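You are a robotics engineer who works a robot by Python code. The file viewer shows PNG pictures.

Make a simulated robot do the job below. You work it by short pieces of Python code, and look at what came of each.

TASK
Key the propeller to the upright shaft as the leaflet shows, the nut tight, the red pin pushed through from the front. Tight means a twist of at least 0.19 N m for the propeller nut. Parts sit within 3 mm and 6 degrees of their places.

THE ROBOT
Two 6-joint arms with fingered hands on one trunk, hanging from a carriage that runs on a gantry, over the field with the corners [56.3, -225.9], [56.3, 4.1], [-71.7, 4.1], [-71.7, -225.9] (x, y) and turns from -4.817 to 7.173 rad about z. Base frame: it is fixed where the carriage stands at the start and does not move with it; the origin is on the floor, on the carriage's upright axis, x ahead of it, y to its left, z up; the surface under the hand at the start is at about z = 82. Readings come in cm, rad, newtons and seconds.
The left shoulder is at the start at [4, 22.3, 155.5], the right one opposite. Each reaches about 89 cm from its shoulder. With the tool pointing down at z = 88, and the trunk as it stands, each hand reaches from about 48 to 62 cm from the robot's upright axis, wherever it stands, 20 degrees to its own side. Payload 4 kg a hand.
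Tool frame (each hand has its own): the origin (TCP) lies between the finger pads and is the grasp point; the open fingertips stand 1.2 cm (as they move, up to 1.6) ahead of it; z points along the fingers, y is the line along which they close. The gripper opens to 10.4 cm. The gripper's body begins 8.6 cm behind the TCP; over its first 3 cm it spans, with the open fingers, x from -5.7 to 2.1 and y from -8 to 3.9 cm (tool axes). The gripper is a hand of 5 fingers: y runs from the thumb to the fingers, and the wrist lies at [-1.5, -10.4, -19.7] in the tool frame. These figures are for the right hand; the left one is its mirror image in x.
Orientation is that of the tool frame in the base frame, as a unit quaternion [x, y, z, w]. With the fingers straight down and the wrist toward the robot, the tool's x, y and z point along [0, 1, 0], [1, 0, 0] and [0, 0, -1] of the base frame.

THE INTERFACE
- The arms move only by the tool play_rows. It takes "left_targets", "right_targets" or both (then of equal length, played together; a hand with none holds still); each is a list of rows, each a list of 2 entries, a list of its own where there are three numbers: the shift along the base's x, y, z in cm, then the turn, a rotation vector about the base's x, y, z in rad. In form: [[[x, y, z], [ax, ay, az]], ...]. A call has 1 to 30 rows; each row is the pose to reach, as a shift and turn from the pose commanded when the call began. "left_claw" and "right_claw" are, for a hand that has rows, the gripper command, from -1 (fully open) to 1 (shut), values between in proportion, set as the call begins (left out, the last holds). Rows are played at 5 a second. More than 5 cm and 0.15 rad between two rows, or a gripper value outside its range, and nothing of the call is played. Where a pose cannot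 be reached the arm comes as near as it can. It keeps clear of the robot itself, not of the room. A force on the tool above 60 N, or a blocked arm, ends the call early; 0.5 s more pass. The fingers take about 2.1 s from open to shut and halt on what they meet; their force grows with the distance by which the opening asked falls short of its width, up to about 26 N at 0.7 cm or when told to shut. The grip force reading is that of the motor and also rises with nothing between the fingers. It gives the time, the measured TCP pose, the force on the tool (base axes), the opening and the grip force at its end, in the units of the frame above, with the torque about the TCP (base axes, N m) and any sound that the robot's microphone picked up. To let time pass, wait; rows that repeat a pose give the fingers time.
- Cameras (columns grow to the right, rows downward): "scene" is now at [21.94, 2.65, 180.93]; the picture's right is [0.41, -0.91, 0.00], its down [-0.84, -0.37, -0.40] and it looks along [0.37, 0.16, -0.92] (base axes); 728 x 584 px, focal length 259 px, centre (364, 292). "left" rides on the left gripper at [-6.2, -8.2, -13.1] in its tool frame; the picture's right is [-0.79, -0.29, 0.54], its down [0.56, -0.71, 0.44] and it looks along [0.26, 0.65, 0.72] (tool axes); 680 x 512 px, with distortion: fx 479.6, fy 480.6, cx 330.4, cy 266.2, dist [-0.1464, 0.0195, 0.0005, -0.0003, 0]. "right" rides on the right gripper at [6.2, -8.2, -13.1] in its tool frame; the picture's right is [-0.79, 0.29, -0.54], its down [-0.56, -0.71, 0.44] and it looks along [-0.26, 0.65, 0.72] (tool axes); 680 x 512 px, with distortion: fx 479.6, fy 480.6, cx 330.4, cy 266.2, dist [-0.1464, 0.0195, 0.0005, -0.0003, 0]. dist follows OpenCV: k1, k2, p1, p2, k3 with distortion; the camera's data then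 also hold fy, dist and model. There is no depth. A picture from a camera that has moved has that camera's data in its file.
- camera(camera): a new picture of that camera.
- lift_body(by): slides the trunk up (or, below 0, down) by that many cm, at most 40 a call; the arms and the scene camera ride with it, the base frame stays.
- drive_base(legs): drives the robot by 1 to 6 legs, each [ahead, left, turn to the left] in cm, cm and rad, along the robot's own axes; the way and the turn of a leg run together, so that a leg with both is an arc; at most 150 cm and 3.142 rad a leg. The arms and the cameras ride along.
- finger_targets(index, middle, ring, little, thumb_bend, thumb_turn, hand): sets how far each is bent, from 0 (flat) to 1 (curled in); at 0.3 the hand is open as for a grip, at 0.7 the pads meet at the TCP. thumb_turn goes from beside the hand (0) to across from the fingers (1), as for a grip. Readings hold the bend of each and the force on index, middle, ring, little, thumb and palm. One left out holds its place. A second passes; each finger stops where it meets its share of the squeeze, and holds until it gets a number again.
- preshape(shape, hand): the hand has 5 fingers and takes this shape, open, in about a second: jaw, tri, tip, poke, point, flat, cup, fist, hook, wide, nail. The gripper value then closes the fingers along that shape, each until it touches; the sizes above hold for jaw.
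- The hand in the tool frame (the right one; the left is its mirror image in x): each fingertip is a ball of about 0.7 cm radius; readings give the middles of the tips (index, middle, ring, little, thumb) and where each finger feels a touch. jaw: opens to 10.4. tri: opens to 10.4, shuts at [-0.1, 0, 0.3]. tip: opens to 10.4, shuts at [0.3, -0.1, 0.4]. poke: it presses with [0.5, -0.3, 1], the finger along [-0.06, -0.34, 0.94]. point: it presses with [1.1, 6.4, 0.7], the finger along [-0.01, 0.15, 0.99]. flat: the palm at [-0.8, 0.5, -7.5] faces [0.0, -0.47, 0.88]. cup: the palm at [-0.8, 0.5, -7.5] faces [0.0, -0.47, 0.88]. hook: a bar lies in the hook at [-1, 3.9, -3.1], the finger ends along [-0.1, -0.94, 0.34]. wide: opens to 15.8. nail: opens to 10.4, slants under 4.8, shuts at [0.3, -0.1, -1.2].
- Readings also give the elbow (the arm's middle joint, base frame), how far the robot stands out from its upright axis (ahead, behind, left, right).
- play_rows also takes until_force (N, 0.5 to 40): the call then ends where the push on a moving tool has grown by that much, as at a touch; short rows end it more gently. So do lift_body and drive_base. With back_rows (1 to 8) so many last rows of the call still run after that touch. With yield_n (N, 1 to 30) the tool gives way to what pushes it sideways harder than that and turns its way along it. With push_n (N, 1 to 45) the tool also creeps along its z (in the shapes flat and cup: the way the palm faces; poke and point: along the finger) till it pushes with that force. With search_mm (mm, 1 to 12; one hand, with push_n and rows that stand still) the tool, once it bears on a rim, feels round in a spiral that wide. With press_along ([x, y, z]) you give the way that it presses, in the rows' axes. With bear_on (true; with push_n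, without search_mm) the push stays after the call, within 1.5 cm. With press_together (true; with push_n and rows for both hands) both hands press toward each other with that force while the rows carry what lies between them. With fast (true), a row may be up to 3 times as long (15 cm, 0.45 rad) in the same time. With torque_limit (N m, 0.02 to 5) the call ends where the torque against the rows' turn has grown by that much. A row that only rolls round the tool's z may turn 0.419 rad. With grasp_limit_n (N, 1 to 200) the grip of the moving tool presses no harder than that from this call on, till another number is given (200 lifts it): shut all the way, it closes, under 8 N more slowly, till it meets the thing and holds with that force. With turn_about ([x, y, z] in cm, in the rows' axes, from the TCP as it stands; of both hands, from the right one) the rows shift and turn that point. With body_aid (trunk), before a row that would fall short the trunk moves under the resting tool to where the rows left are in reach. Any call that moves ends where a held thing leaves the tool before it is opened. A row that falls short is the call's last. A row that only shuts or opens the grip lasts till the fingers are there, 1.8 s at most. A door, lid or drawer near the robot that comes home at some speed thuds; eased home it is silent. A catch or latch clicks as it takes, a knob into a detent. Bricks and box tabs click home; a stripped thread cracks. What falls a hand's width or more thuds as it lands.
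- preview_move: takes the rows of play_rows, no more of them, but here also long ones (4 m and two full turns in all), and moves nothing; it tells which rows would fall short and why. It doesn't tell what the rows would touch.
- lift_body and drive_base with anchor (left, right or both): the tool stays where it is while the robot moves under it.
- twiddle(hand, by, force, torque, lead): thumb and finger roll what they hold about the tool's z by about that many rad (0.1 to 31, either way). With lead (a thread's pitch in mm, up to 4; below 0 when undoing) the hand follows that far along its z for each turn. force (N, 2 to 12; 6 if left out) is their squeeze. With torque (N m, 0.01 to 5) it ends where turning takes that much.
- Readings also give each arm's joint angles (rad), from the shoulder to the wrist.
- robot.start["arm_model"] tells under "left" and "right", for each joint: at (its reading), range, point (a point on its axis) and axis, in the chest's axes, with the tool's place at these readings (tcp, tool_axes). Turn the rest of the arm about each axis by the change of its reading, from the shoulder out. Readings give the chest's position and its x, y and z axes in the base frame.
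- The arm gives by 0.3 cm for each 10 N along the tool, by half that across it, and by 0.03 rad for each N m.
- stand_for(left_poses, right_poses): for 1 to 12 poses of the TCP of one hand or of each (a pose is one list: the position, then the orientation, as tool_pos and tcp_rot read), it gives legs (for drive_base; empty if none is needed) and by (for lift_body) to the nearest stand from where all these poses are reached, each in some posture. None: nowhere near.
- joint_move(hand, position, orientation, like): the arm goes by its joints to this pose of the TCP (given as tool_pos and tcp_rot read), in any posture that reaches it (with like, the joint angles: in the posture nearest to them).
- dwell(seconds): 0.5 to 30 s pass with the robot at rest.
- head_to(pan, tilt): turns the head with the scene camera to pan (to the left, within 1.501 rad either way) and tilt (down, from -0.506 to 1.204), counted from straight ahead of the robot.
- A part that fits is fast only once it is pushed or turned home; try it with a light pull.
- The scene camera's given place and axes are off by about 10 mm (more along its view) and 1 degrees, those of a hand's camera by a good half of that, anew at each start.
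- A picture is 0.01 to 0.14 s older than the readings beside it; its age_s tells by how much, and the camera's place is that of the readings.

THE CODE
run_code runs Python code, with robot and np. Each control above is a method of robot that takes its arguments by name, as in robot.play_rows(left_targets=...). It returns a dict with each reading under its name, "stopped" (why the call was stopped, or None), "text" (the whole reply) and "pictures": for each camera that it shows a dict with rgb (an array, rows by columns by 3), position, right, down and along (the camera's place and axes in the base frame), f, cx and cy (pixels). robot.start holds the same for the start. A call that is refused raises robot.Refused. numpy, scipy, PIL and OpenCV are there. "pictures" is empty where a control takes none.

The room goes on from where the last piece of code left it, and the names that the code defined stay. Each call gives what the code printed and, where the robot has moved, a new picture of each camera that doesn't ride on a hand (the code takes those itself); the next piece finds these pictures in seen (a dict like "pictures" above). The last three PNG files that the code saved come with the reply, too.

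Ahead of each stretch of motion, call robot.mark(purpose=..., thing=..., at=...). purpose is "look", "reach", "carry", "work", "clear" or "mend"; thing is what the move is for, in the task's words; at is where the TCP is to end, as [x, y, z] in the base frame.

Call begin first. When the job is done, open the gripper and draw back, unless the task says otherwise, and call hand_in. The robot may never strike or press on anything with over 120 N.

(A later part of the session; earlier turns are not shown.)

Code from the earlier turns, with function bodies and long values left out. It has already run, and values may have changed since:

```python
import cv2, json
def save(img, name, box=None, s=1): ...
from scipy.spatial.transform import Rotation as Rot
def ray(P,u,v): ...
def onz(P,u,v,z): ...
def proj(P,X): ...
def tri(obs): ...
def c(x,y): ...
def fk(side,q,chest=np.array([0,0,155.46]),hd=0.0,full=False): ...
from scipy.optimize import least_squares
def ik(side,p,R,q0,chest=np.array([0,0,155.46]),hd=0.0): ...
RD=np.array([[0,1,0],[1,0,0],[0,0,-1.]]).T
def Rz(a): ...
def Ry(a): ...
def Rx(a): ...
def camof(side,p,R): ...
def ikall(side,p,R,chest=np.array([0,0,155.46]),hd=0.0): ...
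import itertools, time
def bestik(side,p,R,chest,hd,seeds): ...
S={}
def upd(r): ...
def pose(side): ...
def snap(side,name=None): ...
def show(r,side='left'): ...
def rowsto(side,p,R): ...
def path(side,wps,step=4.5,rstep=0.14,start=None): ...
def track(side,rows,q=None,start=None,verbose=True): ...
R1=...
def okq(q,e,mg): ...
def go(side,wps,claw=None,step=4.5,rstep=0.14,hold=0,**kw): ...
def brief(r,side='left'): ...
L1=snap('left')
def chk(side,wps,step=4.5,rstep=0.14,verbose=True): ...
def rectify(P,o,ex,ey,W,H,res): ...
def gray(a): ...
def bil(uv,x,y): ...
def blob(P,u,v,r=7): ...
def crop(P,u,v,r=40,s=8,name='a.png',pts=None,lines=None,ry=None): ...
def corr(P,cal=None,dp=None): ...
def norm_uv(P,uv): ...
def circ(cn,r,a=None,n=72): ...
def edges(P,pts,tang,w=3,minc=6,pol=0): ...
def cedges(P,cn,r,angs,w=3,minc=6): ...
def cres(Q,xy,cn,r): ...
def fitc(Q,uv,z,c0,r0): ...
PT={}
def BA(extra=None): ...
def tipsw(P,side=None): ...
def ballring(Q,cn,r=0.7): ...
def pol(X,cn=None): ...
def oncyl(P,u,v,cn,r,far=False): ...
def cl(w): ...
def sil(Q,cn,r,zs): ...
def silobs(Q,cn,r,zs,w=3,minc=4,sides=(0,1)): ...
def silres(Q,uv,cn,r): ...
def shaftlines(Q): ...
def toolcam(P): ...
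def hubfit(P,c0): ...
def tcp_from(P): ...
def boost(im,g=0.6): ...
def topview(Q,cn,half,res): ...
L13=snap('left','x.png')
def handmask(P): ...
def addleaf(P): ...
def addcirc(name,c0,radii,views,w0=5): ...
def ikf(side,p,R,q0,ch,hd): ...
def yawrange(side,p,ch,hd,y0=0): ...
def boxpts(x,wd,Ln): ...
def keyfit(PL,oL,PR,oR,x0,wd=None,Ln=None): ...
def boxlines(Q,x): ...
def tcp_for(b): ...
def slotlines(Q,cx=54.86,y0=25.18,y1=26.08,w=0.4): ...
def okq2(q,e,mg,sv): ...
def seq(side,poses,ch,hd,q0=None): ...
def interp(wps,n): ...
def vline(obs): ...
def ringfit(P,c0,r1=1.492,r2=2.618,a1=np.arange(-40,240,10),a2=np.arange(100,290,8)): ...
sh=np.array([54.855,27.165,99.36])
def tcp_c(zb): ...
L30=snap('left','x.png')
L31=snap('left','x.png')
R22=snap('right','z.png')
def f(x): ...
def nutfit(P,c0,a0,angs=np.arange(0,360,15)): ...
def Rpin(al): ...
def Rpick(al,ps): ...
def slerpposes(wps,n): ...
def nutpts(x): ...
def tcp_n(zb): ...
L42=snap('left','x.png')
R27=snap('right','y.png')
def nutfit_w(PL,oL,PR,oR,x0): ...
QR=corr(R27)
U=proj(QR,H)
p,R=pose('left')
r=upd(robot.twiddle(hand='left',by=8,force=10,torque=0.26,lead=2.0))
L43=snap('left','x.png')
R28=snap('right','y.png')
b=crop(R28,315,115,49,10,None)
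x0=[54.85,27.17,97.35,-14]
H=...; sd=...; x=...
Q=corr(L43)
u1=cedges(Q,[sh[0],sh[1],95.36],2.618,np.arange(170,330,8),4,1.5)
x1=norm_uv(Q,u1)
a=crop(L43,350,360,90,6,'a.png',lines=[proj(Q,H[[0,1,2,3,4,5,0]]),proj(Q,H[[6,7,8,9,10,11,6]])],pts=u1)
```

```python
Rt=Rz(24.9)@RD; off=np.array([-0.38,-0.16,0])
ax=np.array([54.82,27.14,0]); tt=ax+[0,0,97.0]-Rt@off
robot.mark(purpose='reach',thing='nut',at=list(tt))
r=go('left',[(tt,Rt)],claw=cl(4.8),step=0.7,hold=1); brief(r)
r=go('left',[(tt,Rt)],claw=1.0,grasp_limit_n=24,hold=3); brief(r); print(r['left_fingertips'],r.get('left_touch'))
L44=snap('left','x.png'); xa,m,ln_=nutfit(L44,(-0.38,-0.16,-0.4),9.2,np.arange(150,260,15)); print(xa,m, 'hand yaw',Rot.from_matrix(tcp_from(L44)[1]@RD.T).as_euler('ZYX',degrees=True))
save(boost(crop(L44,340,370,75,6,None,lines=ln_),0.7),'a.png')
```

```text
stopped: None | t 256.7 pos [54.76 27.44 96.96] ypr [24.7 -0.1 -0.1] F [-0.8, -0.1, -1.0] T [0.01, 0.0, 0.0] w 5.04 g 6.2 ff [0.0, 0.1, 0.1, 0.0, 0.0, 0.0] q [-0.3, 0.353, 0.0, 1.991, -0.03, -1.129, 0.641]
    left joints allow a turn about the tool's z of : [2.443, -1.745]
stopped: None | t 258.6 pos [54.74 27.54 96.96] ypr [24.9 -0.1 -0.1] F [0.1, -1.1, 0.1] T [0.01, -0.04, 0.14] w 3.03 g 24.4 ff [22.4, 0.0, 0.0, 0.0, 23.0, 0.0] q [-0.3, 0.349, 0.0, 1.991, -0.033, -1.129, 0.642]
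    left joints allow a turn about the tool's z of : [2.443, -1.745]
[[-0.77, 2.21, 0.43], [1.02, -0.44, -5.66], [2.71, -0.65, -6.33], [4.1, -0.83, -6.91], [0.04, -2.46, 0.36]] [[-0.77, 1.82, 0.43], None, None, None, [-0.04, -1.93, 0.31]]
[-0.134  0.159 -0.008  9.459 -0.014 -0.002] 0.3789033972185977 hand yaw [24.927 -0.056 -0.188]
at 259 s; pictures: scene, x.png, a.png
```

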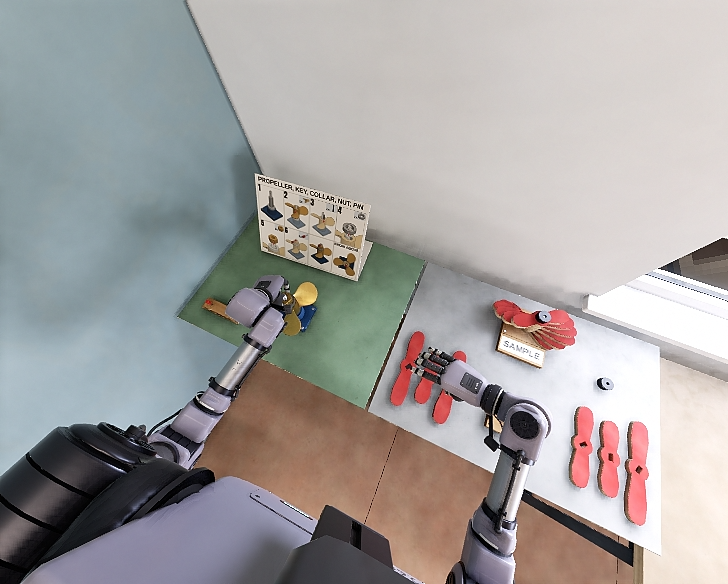

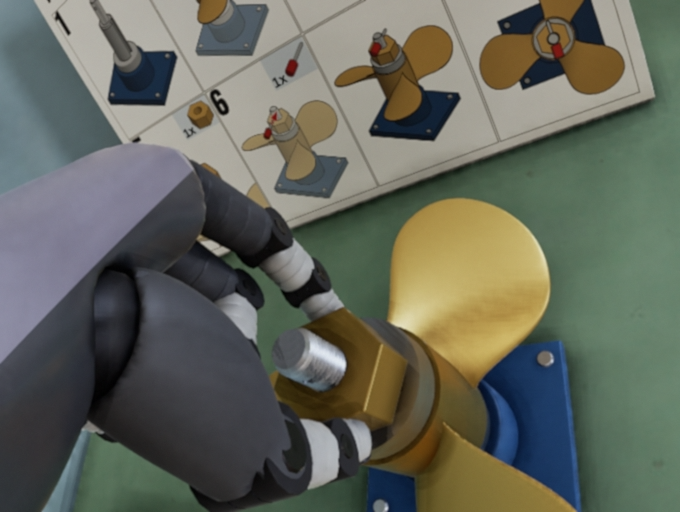

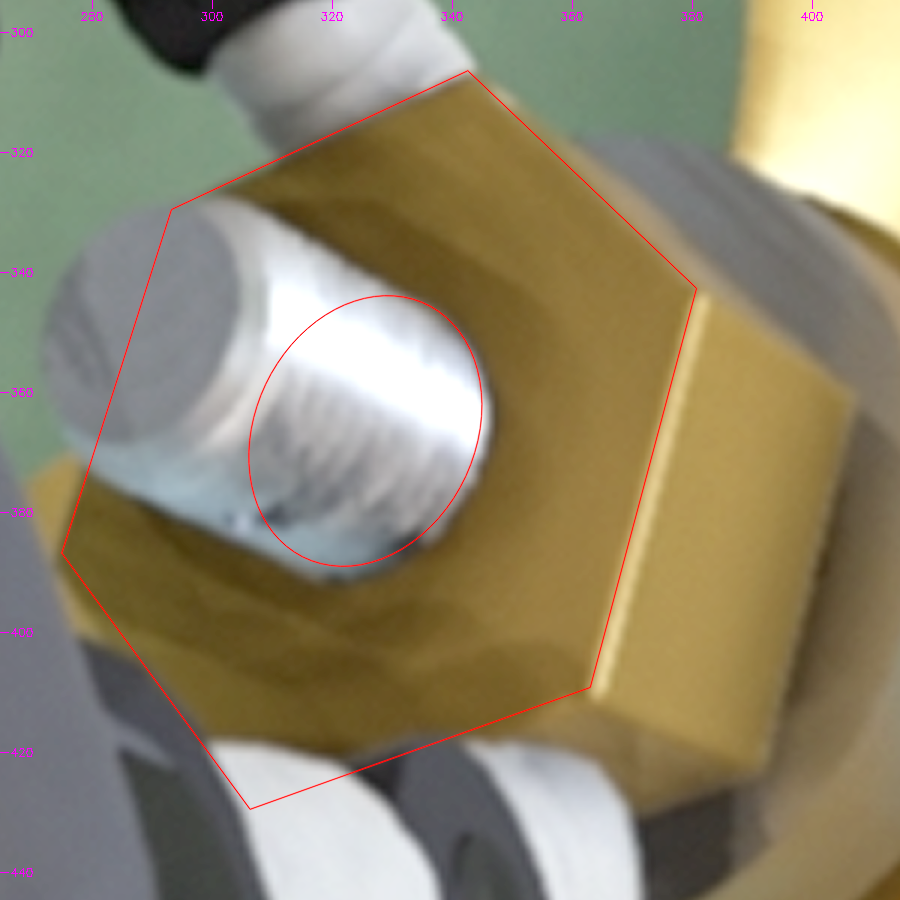

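```python
robot.mark(purpose='work',thing='nut',at=list(tt))
rows=[[[0,0,0],[0,0,-0.02*k]] for k in range(1,26)]
r=upd(robot.play_rows(left_targets=rows,turn_about=list(Rt@off),torque_limit=0.16)); CMD={}; brief(r); print(r['left_fingertips'],r.get('left_touch'))
L45=snap('left','x.png')
a=crop(L44,340,370,75,6,None); b=crop(L45,340,370,75,6,None); save(np.hstack([boost(a,0.7),boost(b,0.7)]),'a.png')
```

```text
stopped: stopped in row 6 (left hand): the torque grew by the amount asked; the commanded pose is now the measured one | t 260.6 pos [54.83 27.55 97.08] ypr [20.1 -0.1  0.3] F [-0.2, -0.2, -0.5] T [-0.04, -0.02, 0.31] w 3.03 g 24.2 ff [23.4, 0.0, 0.0, 0.0, 23.3, 0.0] q [-0.312, 0.387, 0.0, 1.997, 0.031, -1.098, 0.572]
    left joints allow a turn about the tool's z of : [2.269, -1.745]
    stopped in row 6 (left hand) : the torque grew by the amount asked; the commanded pose is now the measured one
[[-0.77, 2.21, 0.43], [1.03, -0.29, -5.93], [2.69, -0.41, -6.47], [4.25, -0.66, -7.01], [-0.11, -2.49, 0.32]] [[-0.63, 1.76, 0.39], None, None, None, [-0.24, -2.12, 0.31]]
at 261 s; pictures: scene, x.png, a.png
```

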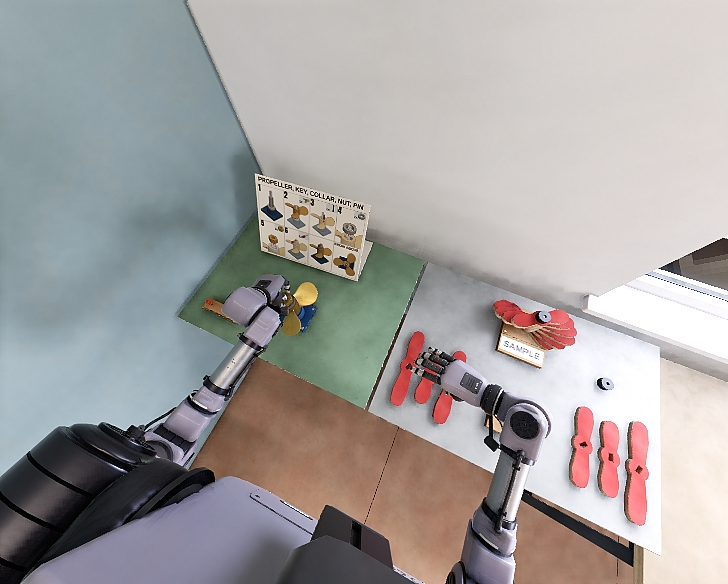

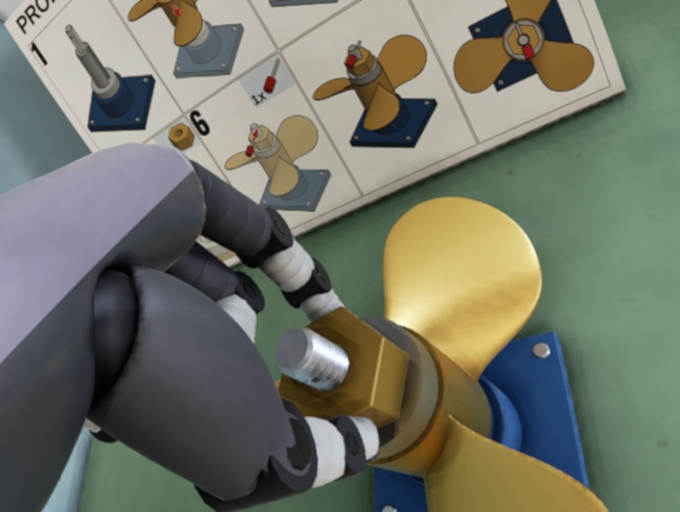

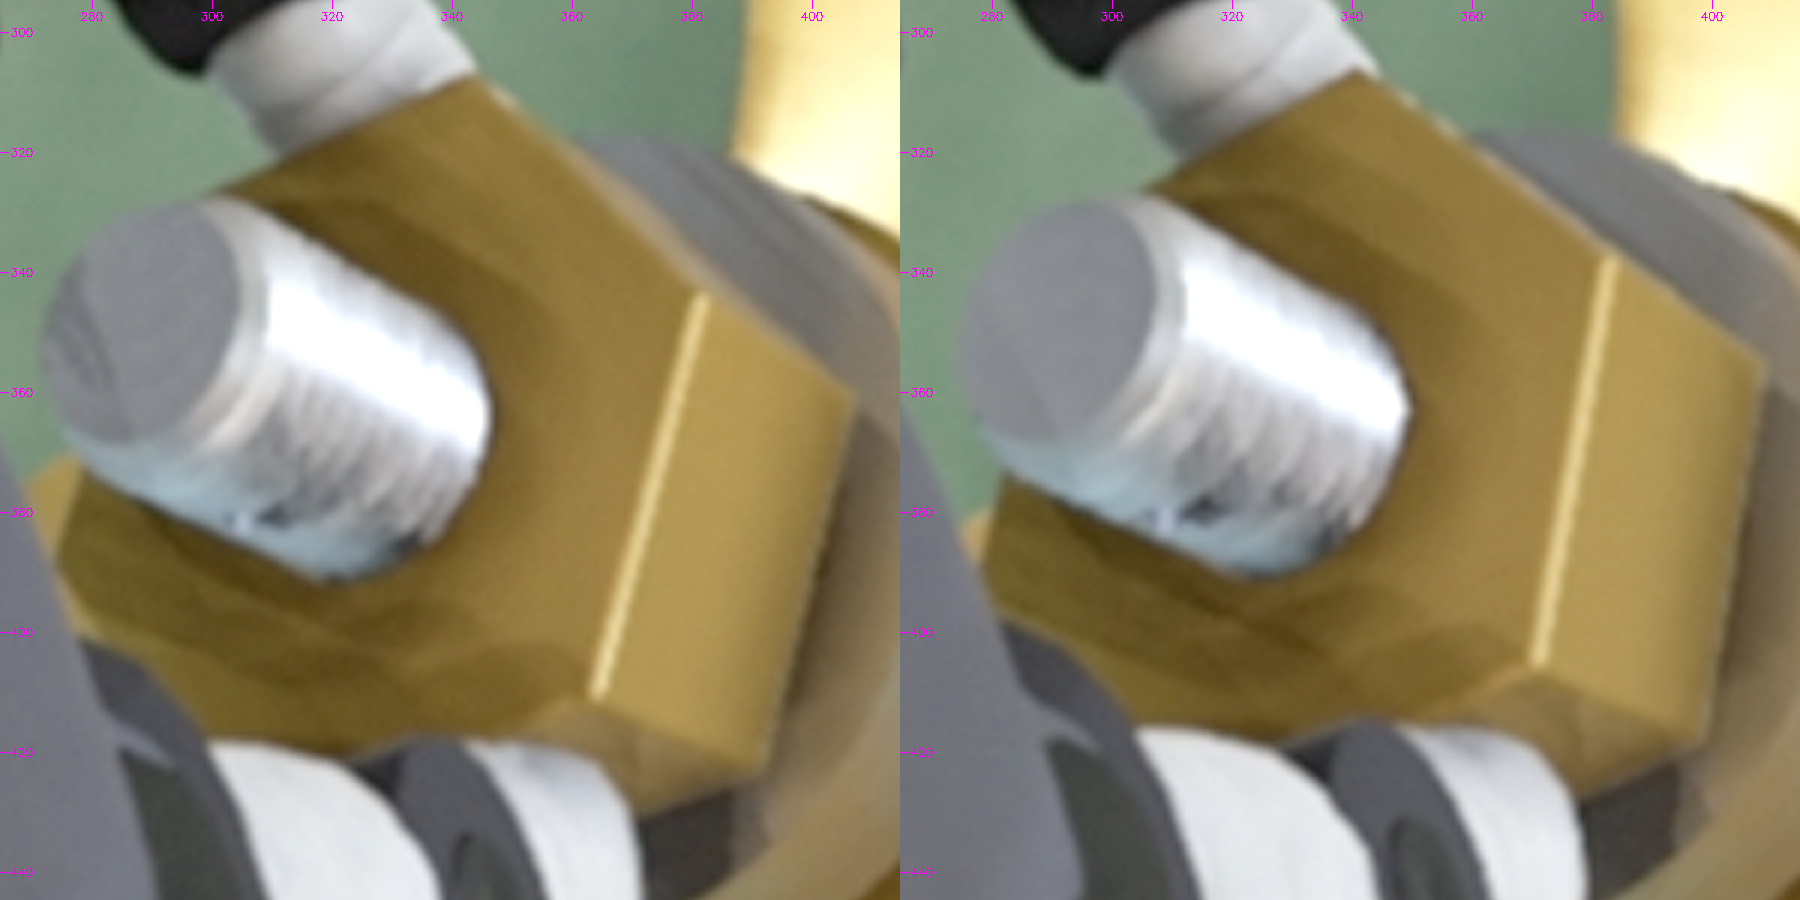

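```python
p,R=pose('left')
robot.mark(purpose='clear',thing='nut',at=[p[0],p[1],102.5])
CMD['left']=(p,R)
r=go('left',[(p,R)],claw=cl(5.6)); 
r=go('left',[(p+[0,0,5.2],R)],step=1.8); brief(r)
L46=snap('left','x.png'); R29=snap('right','y.png')
for P,uv in((L1,(497.2,198.8)),(L31,(284.5,337)),(L42,(319.5,354)),(L45,(315,379.5)),(L43,(306,344)),(L30,(318,355))):
    X=oncyl(corr(P),*uv,sh,0.79); print(P['id'],X,None if X is None else pol(X,sh))
ims=[]
for P,az in((L1,180),(L42,180),(L45,180),(L46,180),(L31,0)):
    Q=corr(P); Y,Z=np.meshgrid(np.linspace(0.75,-0.75,300),np.linspace(99.3,97.3,400)); sg=-1 if az==180 else 1
    pts=np.stack([sh[0]+sg*np.sqrt(0.79**2-Y**2),sh[1]+Y,Z],-1).reshape(-1,3); uv=proj(Q,pts).reshape(400,300,2).astype(np.float32)
    im=cv2.remap(np.ascontiguousarray(P['rgb']).astype(np.uint8),uv[...,0],uv[...,1],cv2.INTER_CUBIC); cv2.line(im,(150,0),(150,400),(255,0,0),1); cv2.line(im,(0,200),(300,200),(255,0,0),1); ims.append(im)
save(np.hstack(ims),'a.png')
save(np.hstack([crop(L13,220,272,25,12,None),crop(R1,290,163,25,12,None),crop(R22,150,75,25,12,None)]),'b.png')
```

```text
stopped: None | t 263.4 pos [ 54.8   27.54 102.27] ypr [19.8 -0.2  0.3] F [-0.7, 1.3, 0.3] T [-0.02, -0.02, -0.03] w 5.63 g 0.0 ff [0.0, 0.1, 0.0, 0.1, 0.0, 0.0] q [-0.318, 0.485, 0.0, 2.15, 0.094, -1.239, 0.628]
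    left joints allow a turn about the tool's z of : [2.269, -1.571]
3 [54.068 27.232 98.392] [  0.79  175.158  -0.968]
51 [55.634 27.033 98.45 ] [ 0.79  -9.585 -0.91 ]
69 [54.073 27.276 98.42 ] [  0.79  171.913  -0.94 ]
74 [54.116 26.885 98.39 ] [   0.79  -159.243   -0.97 ]
71 [54.073 27.05  98.355] [   0.79  -171.603   -1.005]
49 [55.63  27.013 98.425] [  0.79  -11.095  -0.935]
at 263 s; pictures: scene, y.png, a.png, b.png
```

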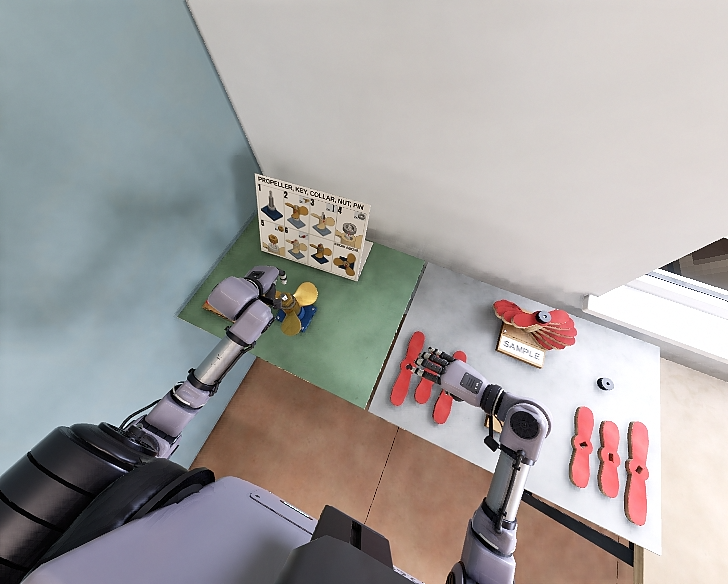

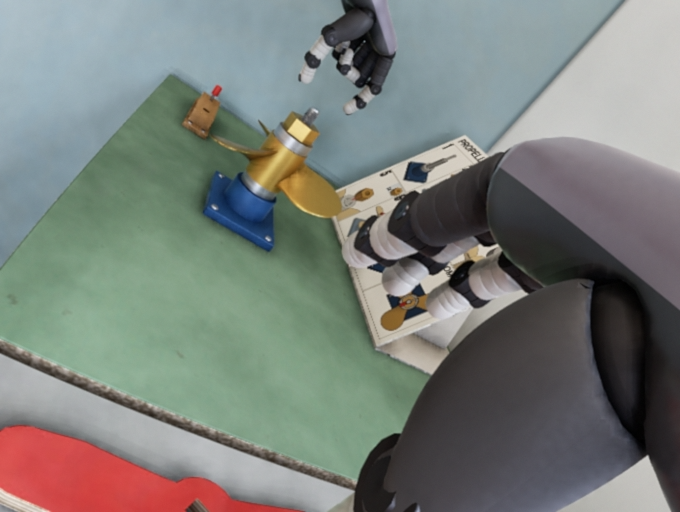

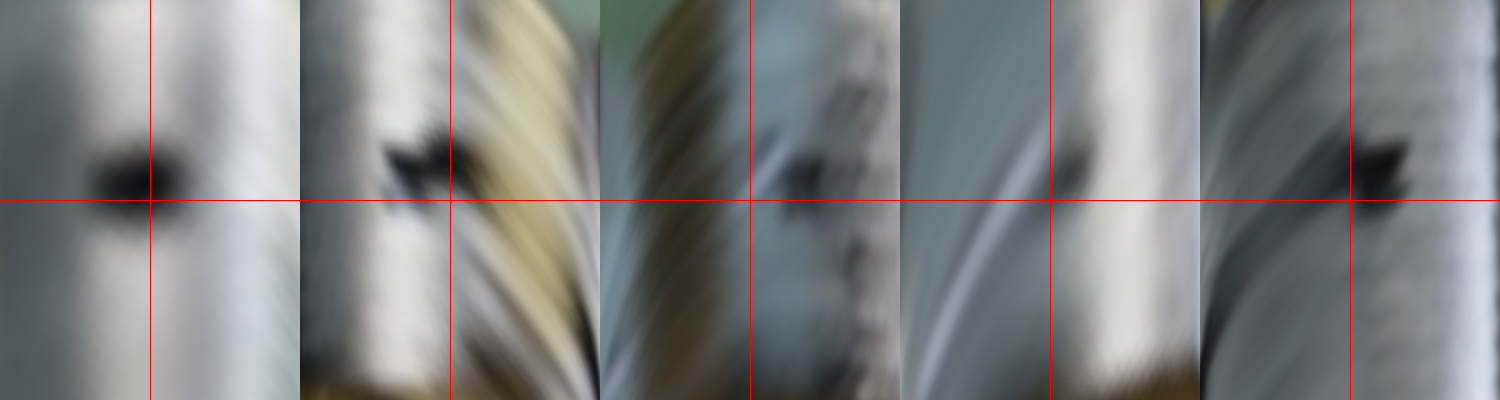

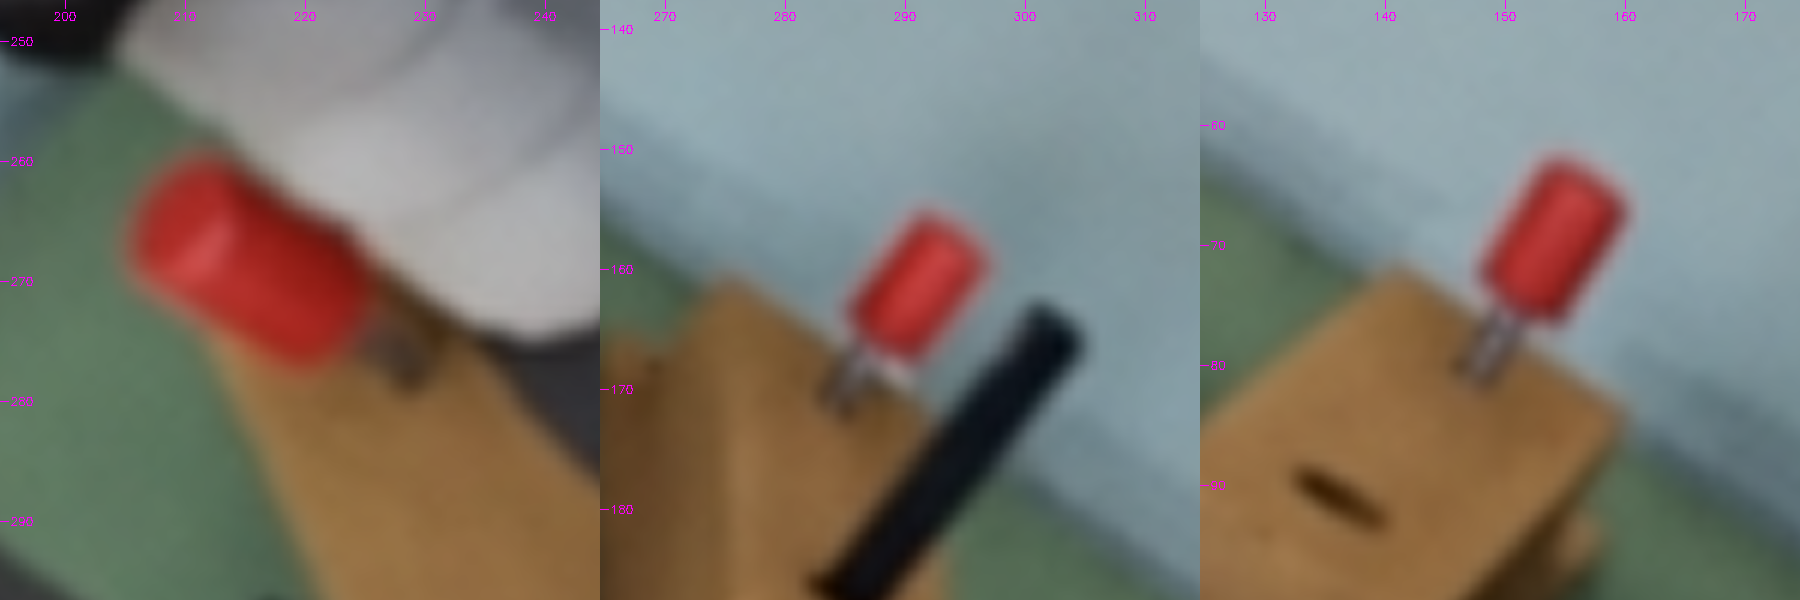

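```python
print(tri([(corr(L13),209.7,264.6),(corr(R1),294.4,157.6),(corr(R22),157.3,64.6)]), tri([(corr(L13),228.3,276.8),(corr(R1),284.6,171),(corr(R22),147.5,80.7)]))
u=np.array([-0.63,2.15,0.11]); u/=np.linalg.norm(u); zp=np.array([0,0,1.])-u*u[2]; zp/=np.linalg.norm(zp); PF=np.array([np.cross(u,zp),u,zp]).T   # pinch frame in tool axes
pc_t=np.array([-0.315,-0.2,0.335])
def RI(al,ga=0): return Rx(ga)@Rpin(al)@PF.T
def RP(al,ps): return Rpick(al,ps)@PF.T
pinp=np.array([44.78,56.25,87.15]); hole=np.array([sh[0],sh[1],98.4])
ch=np.array(S['chest position']); q0=np.array(S['left_joint angles']); p0,R0_=pose('left')
for al,ps,ga in itertools.product((50,55),(0,15,30),(0,-15,15)):
    A=RP(al,ps);B=RI(al,ga)
    W=[(p0,R0_),(pinp+[0,-2,7]-A@pc_t,A),(pinp-A@pc_t,A),(pinp+[0,0,6]-A@pc_t,A),(hole+[-8,0,0.3]-B@pc_t,B),(hole+[-1.8,0,0]-B@pc_t,B)]
    w=seq('left',slerpposes(W,(8,2,2,12,2)),ch,0,q0); print(al,ps,ga,None if w is None else np.round(w[:3],2), np.degrees(np.linalg.norm(Rot.from_matrix(B@A.T).as_rotvec())).round())
```

```text
(array([44.835, 56.3  , 87.868]), [array([-0.1, -0.4]), array([0. , 0.5]), array([-0.2, -0.5])]) (array([44.81 , 56.245, 84.966]), [array([ 0.8, -0.2]), array([-0.3,  0.3]), array([ 0.2, -0.9])])
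50 0 0 [0.36 0.06 2.82] 120.0
50 0 -15 [0.36 0.18 2.82] 129.0
50 0 15 [0.25 0.01 2.82] 112.0
50 15 0 [0.36 0.06 4.71] 112.0
50 15 -15 [0.36 0.18 4.71] 120.0
50 15 15 [0.25 0.01 4.71] 104.0
50 30 0 [0.36 0.06 6.53] 104.0
50 30 -15 [0.36 0.18 6.53] 112.0
50 30 15 [0.25 0.01 6.53] 98.0
55 0 0 [0.24 0.07 2.14] 120.0
55 0 -15 [0.31 0.17 2.14] 129.0
55 0 15 [0.08 0.04 2.14] 112.0
55 15 0 [0.24 0.07 4.39] 112.0
55 15 -15 [0.31 0.17 4.39] 120.0
55 15 15 [0.08 0.04 4.39] 104.0
55 30 0 [0.24 0.07 6.23] 104.0
55 30 -15 [0.31 0.17 6.53] 112.0
55 30 15 [0.08 0.04 6.53] 98.0
at 263 s; pictures: none, as the robot has not moved
```

```python
A=RP(50,25); B=RI(50,-8)
pinp=np.array([44.83,56.28,87.2])
pre=pinp+[0,0,3.2]-A@pc_t
W=[((52,37,101),Rot.from_rotvec(0.3*Rot.from_matrix(A@R0_.T).as_rotvec()).as_matrix()@R0_),(pre+[0.8,-3,3],A),(pre,A)]
chk('left',W+[(pinp-A@pc_t,A)],step=3.5)
robot.mark(purpose='reach',thing='red pin',at=list(pre))
r=go('left',W,claw=cl(3.0),step=3.5,hold=1); brief(r); print(r['left_fingertips'])
L47=snap('left','x.png'); R30=snap('right','y.png')
crop(L47,*proj(corr(L47),pinp)[0],60,8,'a.png',lines=[proj(corr(L47),circ([44.83,56.28,z],0.62)) for z in(87.9,86.1)])
```

```text
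[ 53.9  30.7 101.9] [-0.36  0.56  0.    2.12  0.05 -1.21  0.7 ] 0.0 0.39
    [ 52.9  33.8 101.4] [-0.4   0.63  0.    2.08  0.01 -1.17  0.77] 0.0 0.43
    [ 52.  37. 101.] [-0.44  0.7   0.    2.04 -0.03 -1.14  0.84] 0.0 0.48
    [50.9 39.7 99.8] [-0.46  0.69  0.    1.97 -0.12 -1.12  0.86] 0.0 0.55
    [49.9 42.5 98.6] [-0.46  0.68  0.    1.89 -0.21 -1.1   0.89] 0.0 0.63
    [48.8 45.2 97.4] [-0.45  0.66  0.    1.79 -0.3  -1.07  0.93] 0.0 0.7
    [47.8 47.9 96.3] [-0.44  0.65  0.    1.69 -0.4  -1.05  0.97] 0.0 0.72
    [46.7 50.6 95.1] [-0.41  0.63  0.    1.57 -0.5  -1.02  1.02] 0.0 0.74
    [45.7 53.4 93.9] [-0.37  0.62  0.    1.43 -0.61 -0.99  1.08] 0.0 0.78
    [45.3 54.9 92.4] [-0.35  0.62  0.    1.34 -0.64 -0.92  1.13] 0.0 0.8
    [44.9 56.4 90.9] [-0.32  0.61  0.    1.24 -0.67 -0.85  1.17] 0.0 0.83
    [44.9 56.4 87.7] [-0.25  0.56  0.    1.08 -0.79 -0.76  1.26] 0.0 0.9
12 every row is in reach
stopped: None | t 266.2 pos [44.83 56.27 90.93] ypr [ 35.6 -11.9  38.4] F [0.0, -0.4, 0.6] T [-0.01, -0.03, -0.02] w 3.11 g 0.1 ff [0.1, 0.0, 0.1, 0.0, 0.0, 0.0] q [-0.328, 0.616, 0.0, 1.248, -0.658, -0.848, 1.157]
    left joints allow a turn about the tool's z of : [2.618, -1.745]
[[-0.71, 2.12, 0.4], [0.94, -0.46, -4.72], [2.61, -0.79, -5.45], [4.21, -0.86, -6.15], [0.0, -2.35, 0.33]]
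at 266 s; pictures: scene, x.png, y.png, a.png
```

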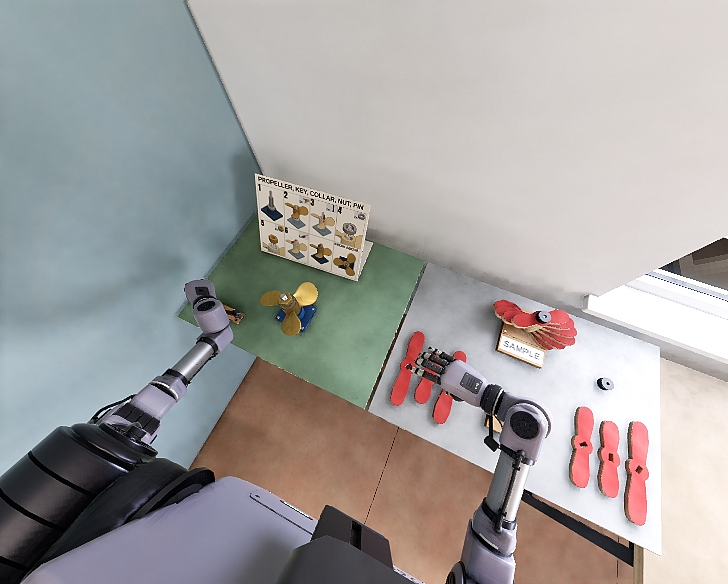

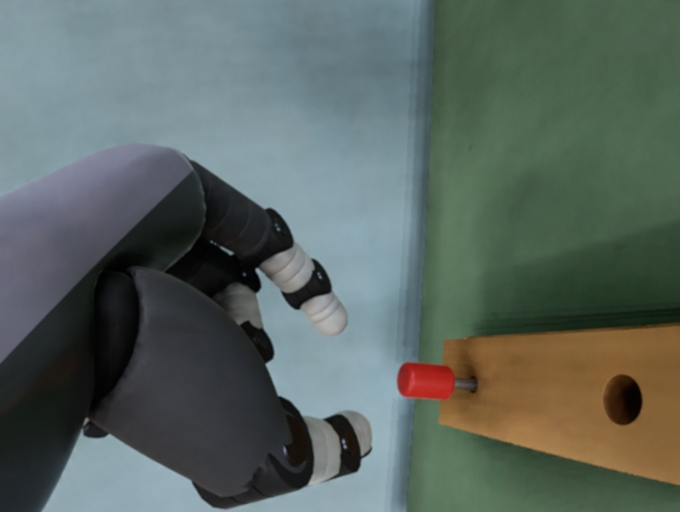

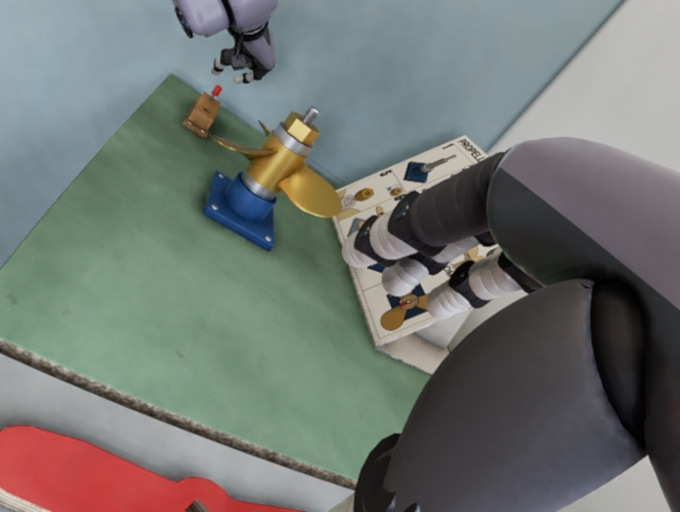

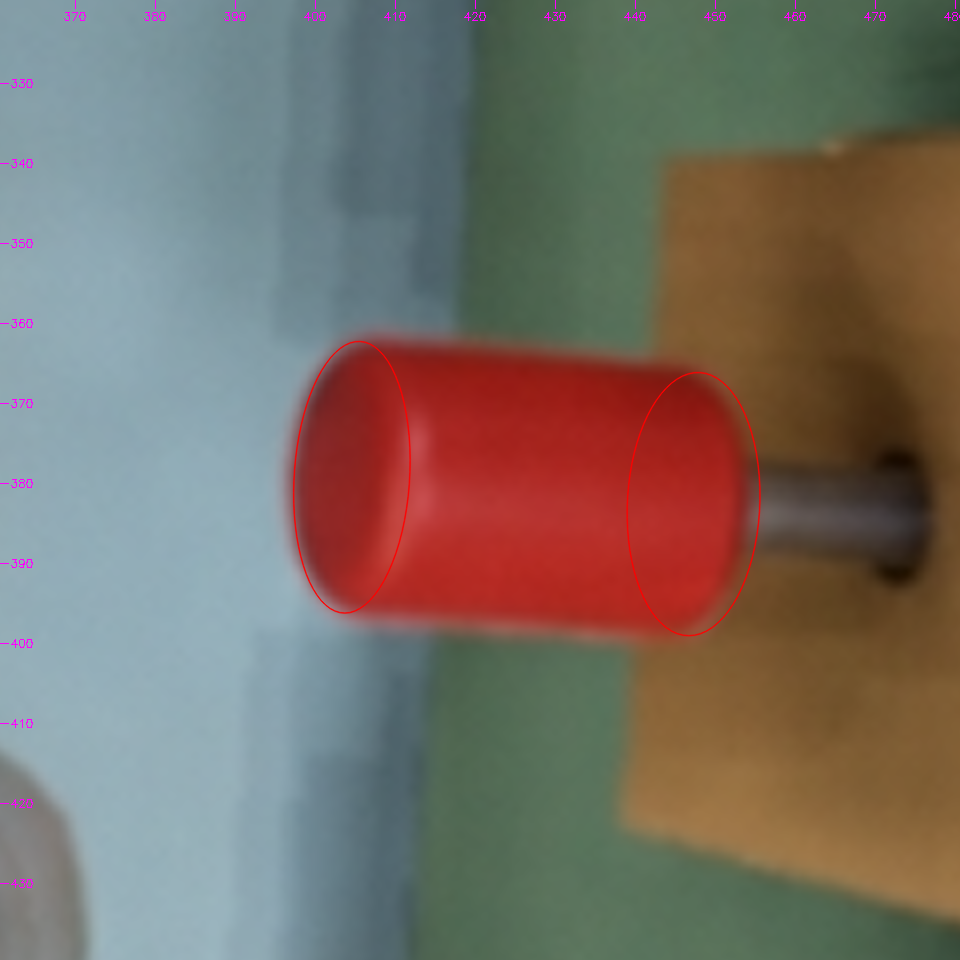

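```python
Q=corr(L47); kb=onz(Q,622.5,399.5,84.98); pb=onz(Q,472.7,384.3,84.98); print(kb,PT['keybase'],pb,pb-kb+PT['keybase'])
print(tri([(corr(L13),209.7,264.6),(corr(R1),294.4,157.6),(corr(R22),157.3,64.6),(Q,403.5,379.3)]))
pinp=np.array([44.82,56.26,87.27]); tp=pinp-A@pc_t
robot.mark(purpose='reach',thing='red pin',at=list(tp))
r=go('left',[(tp,A)],claw=cl(2.4),step=0.9,hold=1); brief(r); print(r['left_fingertips'])
L48=snap('left','x.png'); R31=snap('right','y.png')
p,R=tcp_from(L48); tw=p+np.array(r['left_fingertips'])@R.T; print(tp,p,tw[[0,4]],tw[[0,4]].mean(0))
crop(L48,355,375,70,7,'a.png',lines=[proj(corr(L48),circ([44.82,56.26,z],0.645)) for z in(87.93,86.15)]+[ballring(corr(L48),x) for x in tw[[0,4]]])
```

```text
[44.812 49.123 84.98 ] [44.797 49.182 84.984] [44.831 56.229 84.98 ] [44.816 56.287 84.984]
(array([44.83 , 56.314, 87.875]), [array([-0.2, -0.5]), array([0. , 0.5]), array([-0.2, -0.6]), array([ 1. , -0.2])])
stopped: None | t 267.5 pos [44.74 56.39 87.65] ypr [ 35.6 -12.   38.6] F [0.0, 0.1, 0.7] T [-0.01, 0.0, -0.02] w 2.19 g 0.1 ff [0.1, 0.1, 0.0, 0.0, 0.0, 0.0] q [-0.253, 0.56, 0.0, 1.079, -0.784, -0.757, 1.239]
    left joints allow a turn about the tool's z of : [2.443, -1.396]
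[[-0.68, 1.94, 0.49], [1.02, -0.42, -4.75], [2.58, -0.7, -5.5], [4.21, -0.86, -6.15], [-0.01, -1.95, 0.26]]
[44.875 56.348 87.761] [44.898 56.484 87.53 ] [[46.709 57.502 87.143]
 [43.293 55.523 86.92 ]] [45.001 56.512 87.031]
at 268 s; pictures: scene, x.png, y.png, a.png
```

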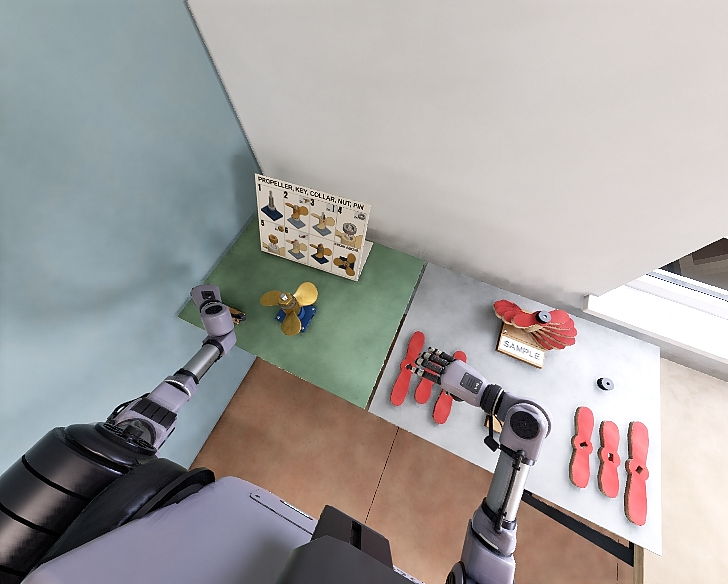

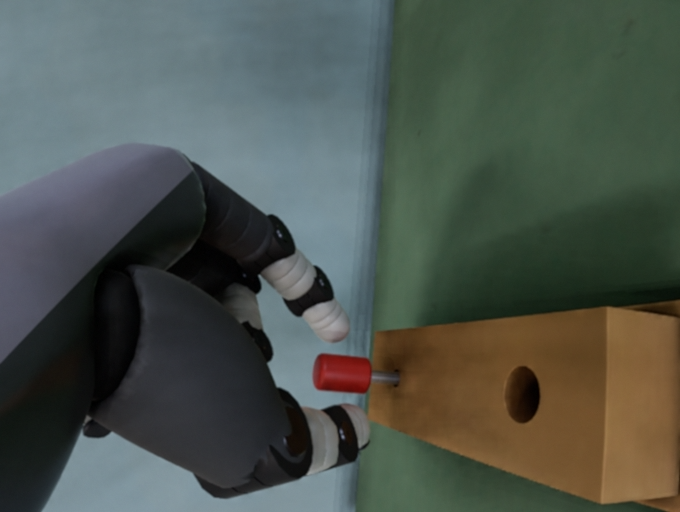

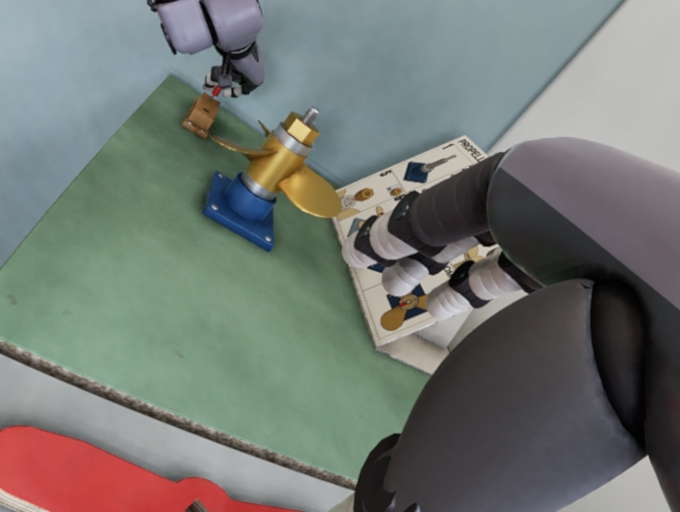

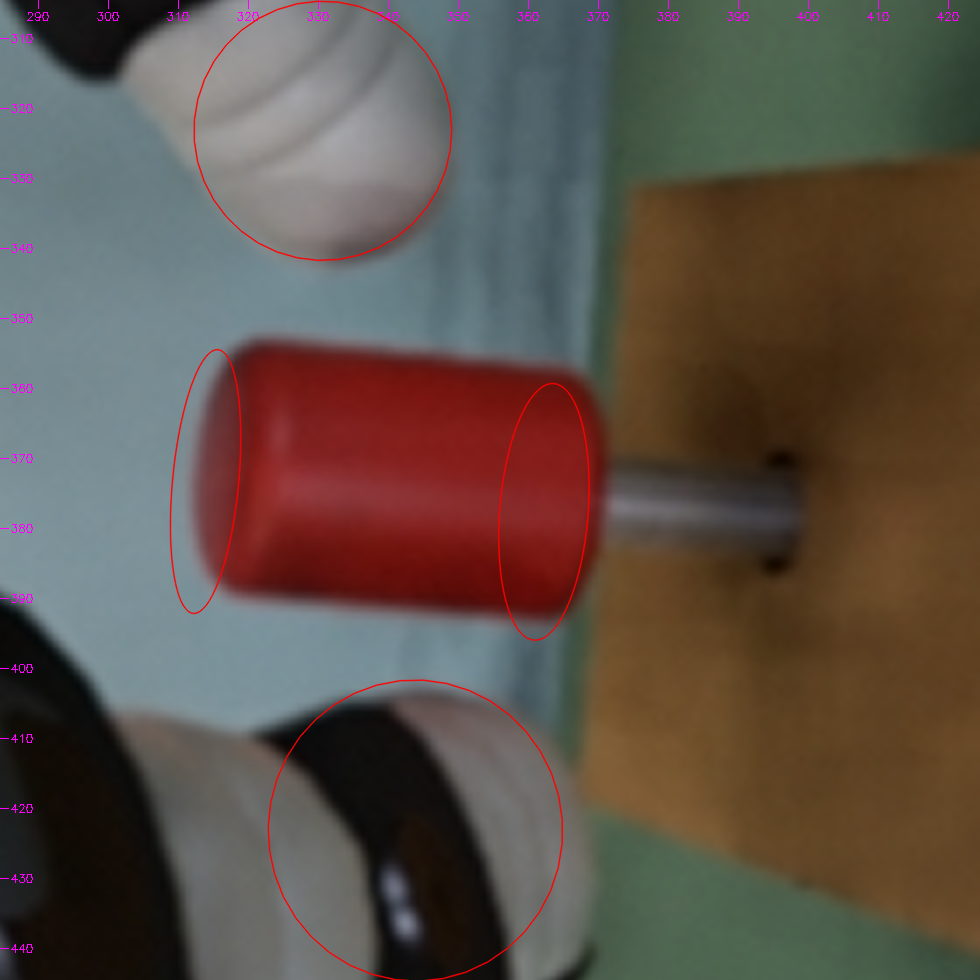

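```python
tp2=tp+[0.03,-0.02,0.08]
robot.mark(purpose='reach',thing='red pin',at=list(tp2))
r=go('left',[(tp2,A)],claw=1.0,hold=6,grasp_limit_n=18); brief(r); print(r['left_fingertips'],r.get('left_touch'))
L49=snap('left','x.png')
crop(L49,365,375,70,7,'a.png')
```

```text
stopped: None | t 269.9 pos [44.87 56.42 87.76] ypr [ 35.7 -12.   38.3] F [0.5, -0.4, 0.4] T [0.0, -0.01, 0.01] w 0.68 g 8.1 ff [7.4, 0.0, 0.0, 0.1, 7.5, 0.0] q [-0.257, 0.562, 0.0, 1.087, -0.777, -0.763, 1.234]
    left joints allow a turn about the tool's z of : [2.443, -1.396]
[[-0.65, 0.93, 0.35], [0.99, -0.24, -5.93], [2.66, -0.51, -6.61], [4.29, -0.73, -7.01], [0.14, -1.21, 0.31]] [[-0.58, 0.41, 0.23], None, None, None, [-0.07, -0.7, 0.33]]
at 270 s; pictures: scene, x.png, a.png
```

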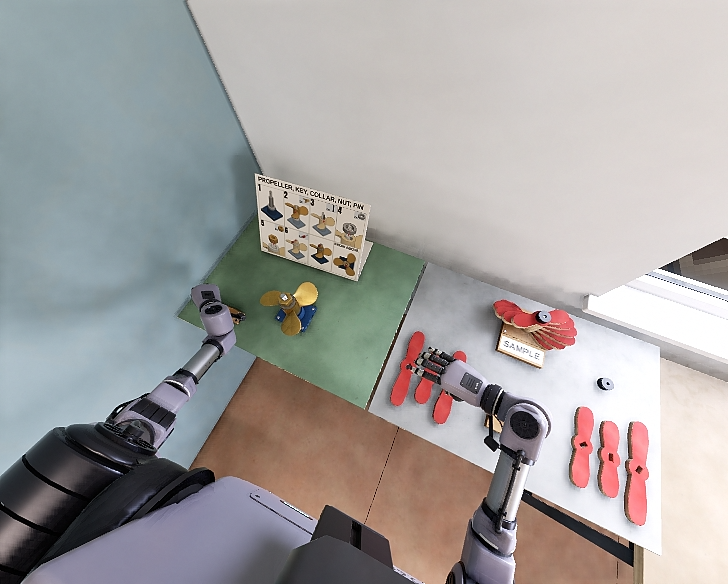

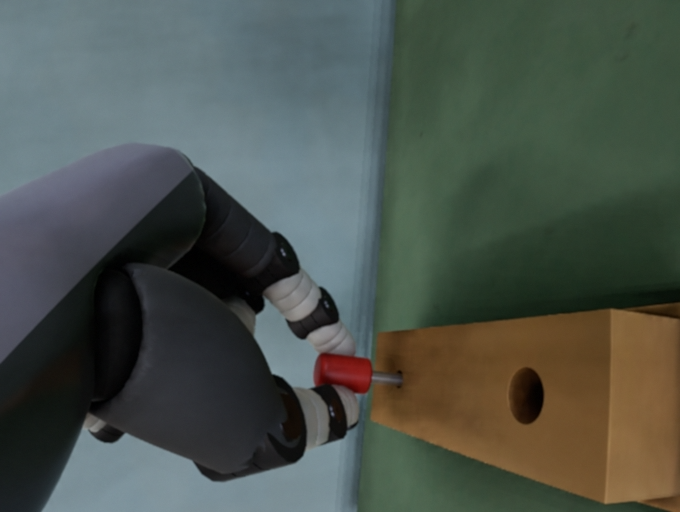

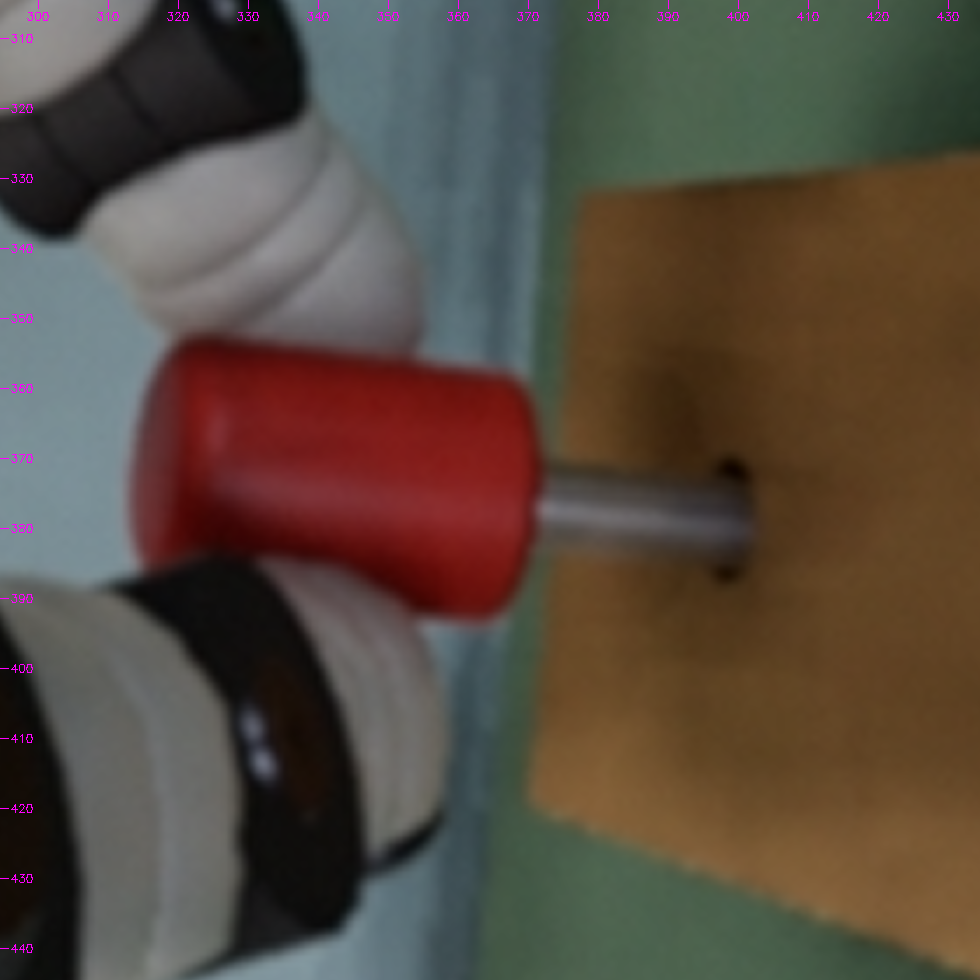

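```python
robot.mark(purpose='carry',thing='red pin',at=list(tp2+[0,0,4]))
r=go('left',[(tp2+[0,0,4],A)],step=0.7); brief(r); print(r['left_fingertips'],r.get('left_touch'))
L50=snap('left','x.png'); R32=snap('right','y.png')
save(np.hstack([crop(L50,395,375,100,6,None,ry=60),crop(R32,228,78,30,12,None)]),'a.png')
```

```text
stopped: None | t 271.7 pos [44.85 56.28 91.79] ypr [ 35.7 -12.   38.3] F [0.3, -0.5, 0.3] T [-0.03, 0.0, 0.0] w 0.86 g 8.2 ff [7.9, 0.1, 0.0, 0.0, 7.9, 0.1] q [-0.346, 0.632, 0.0, 1.288, -0.63, -0.873, 1.141]
    left joints allow a turn about the tool's z of : [2.793, -1.92]
[[-0.65, 0.93, 0.35], [0.99, -0.24, -5.93], [2.66, -0.51, -6.61], [4.29, -0.73, -7.01], [-0.02, -1.25, 0.16]] [[-0.53, 0.41, 0.31], None, None, None, [-0.14, -0.74, 0.17]]
at 272 s; pictures: scene, x.png, y.png, a.png
```

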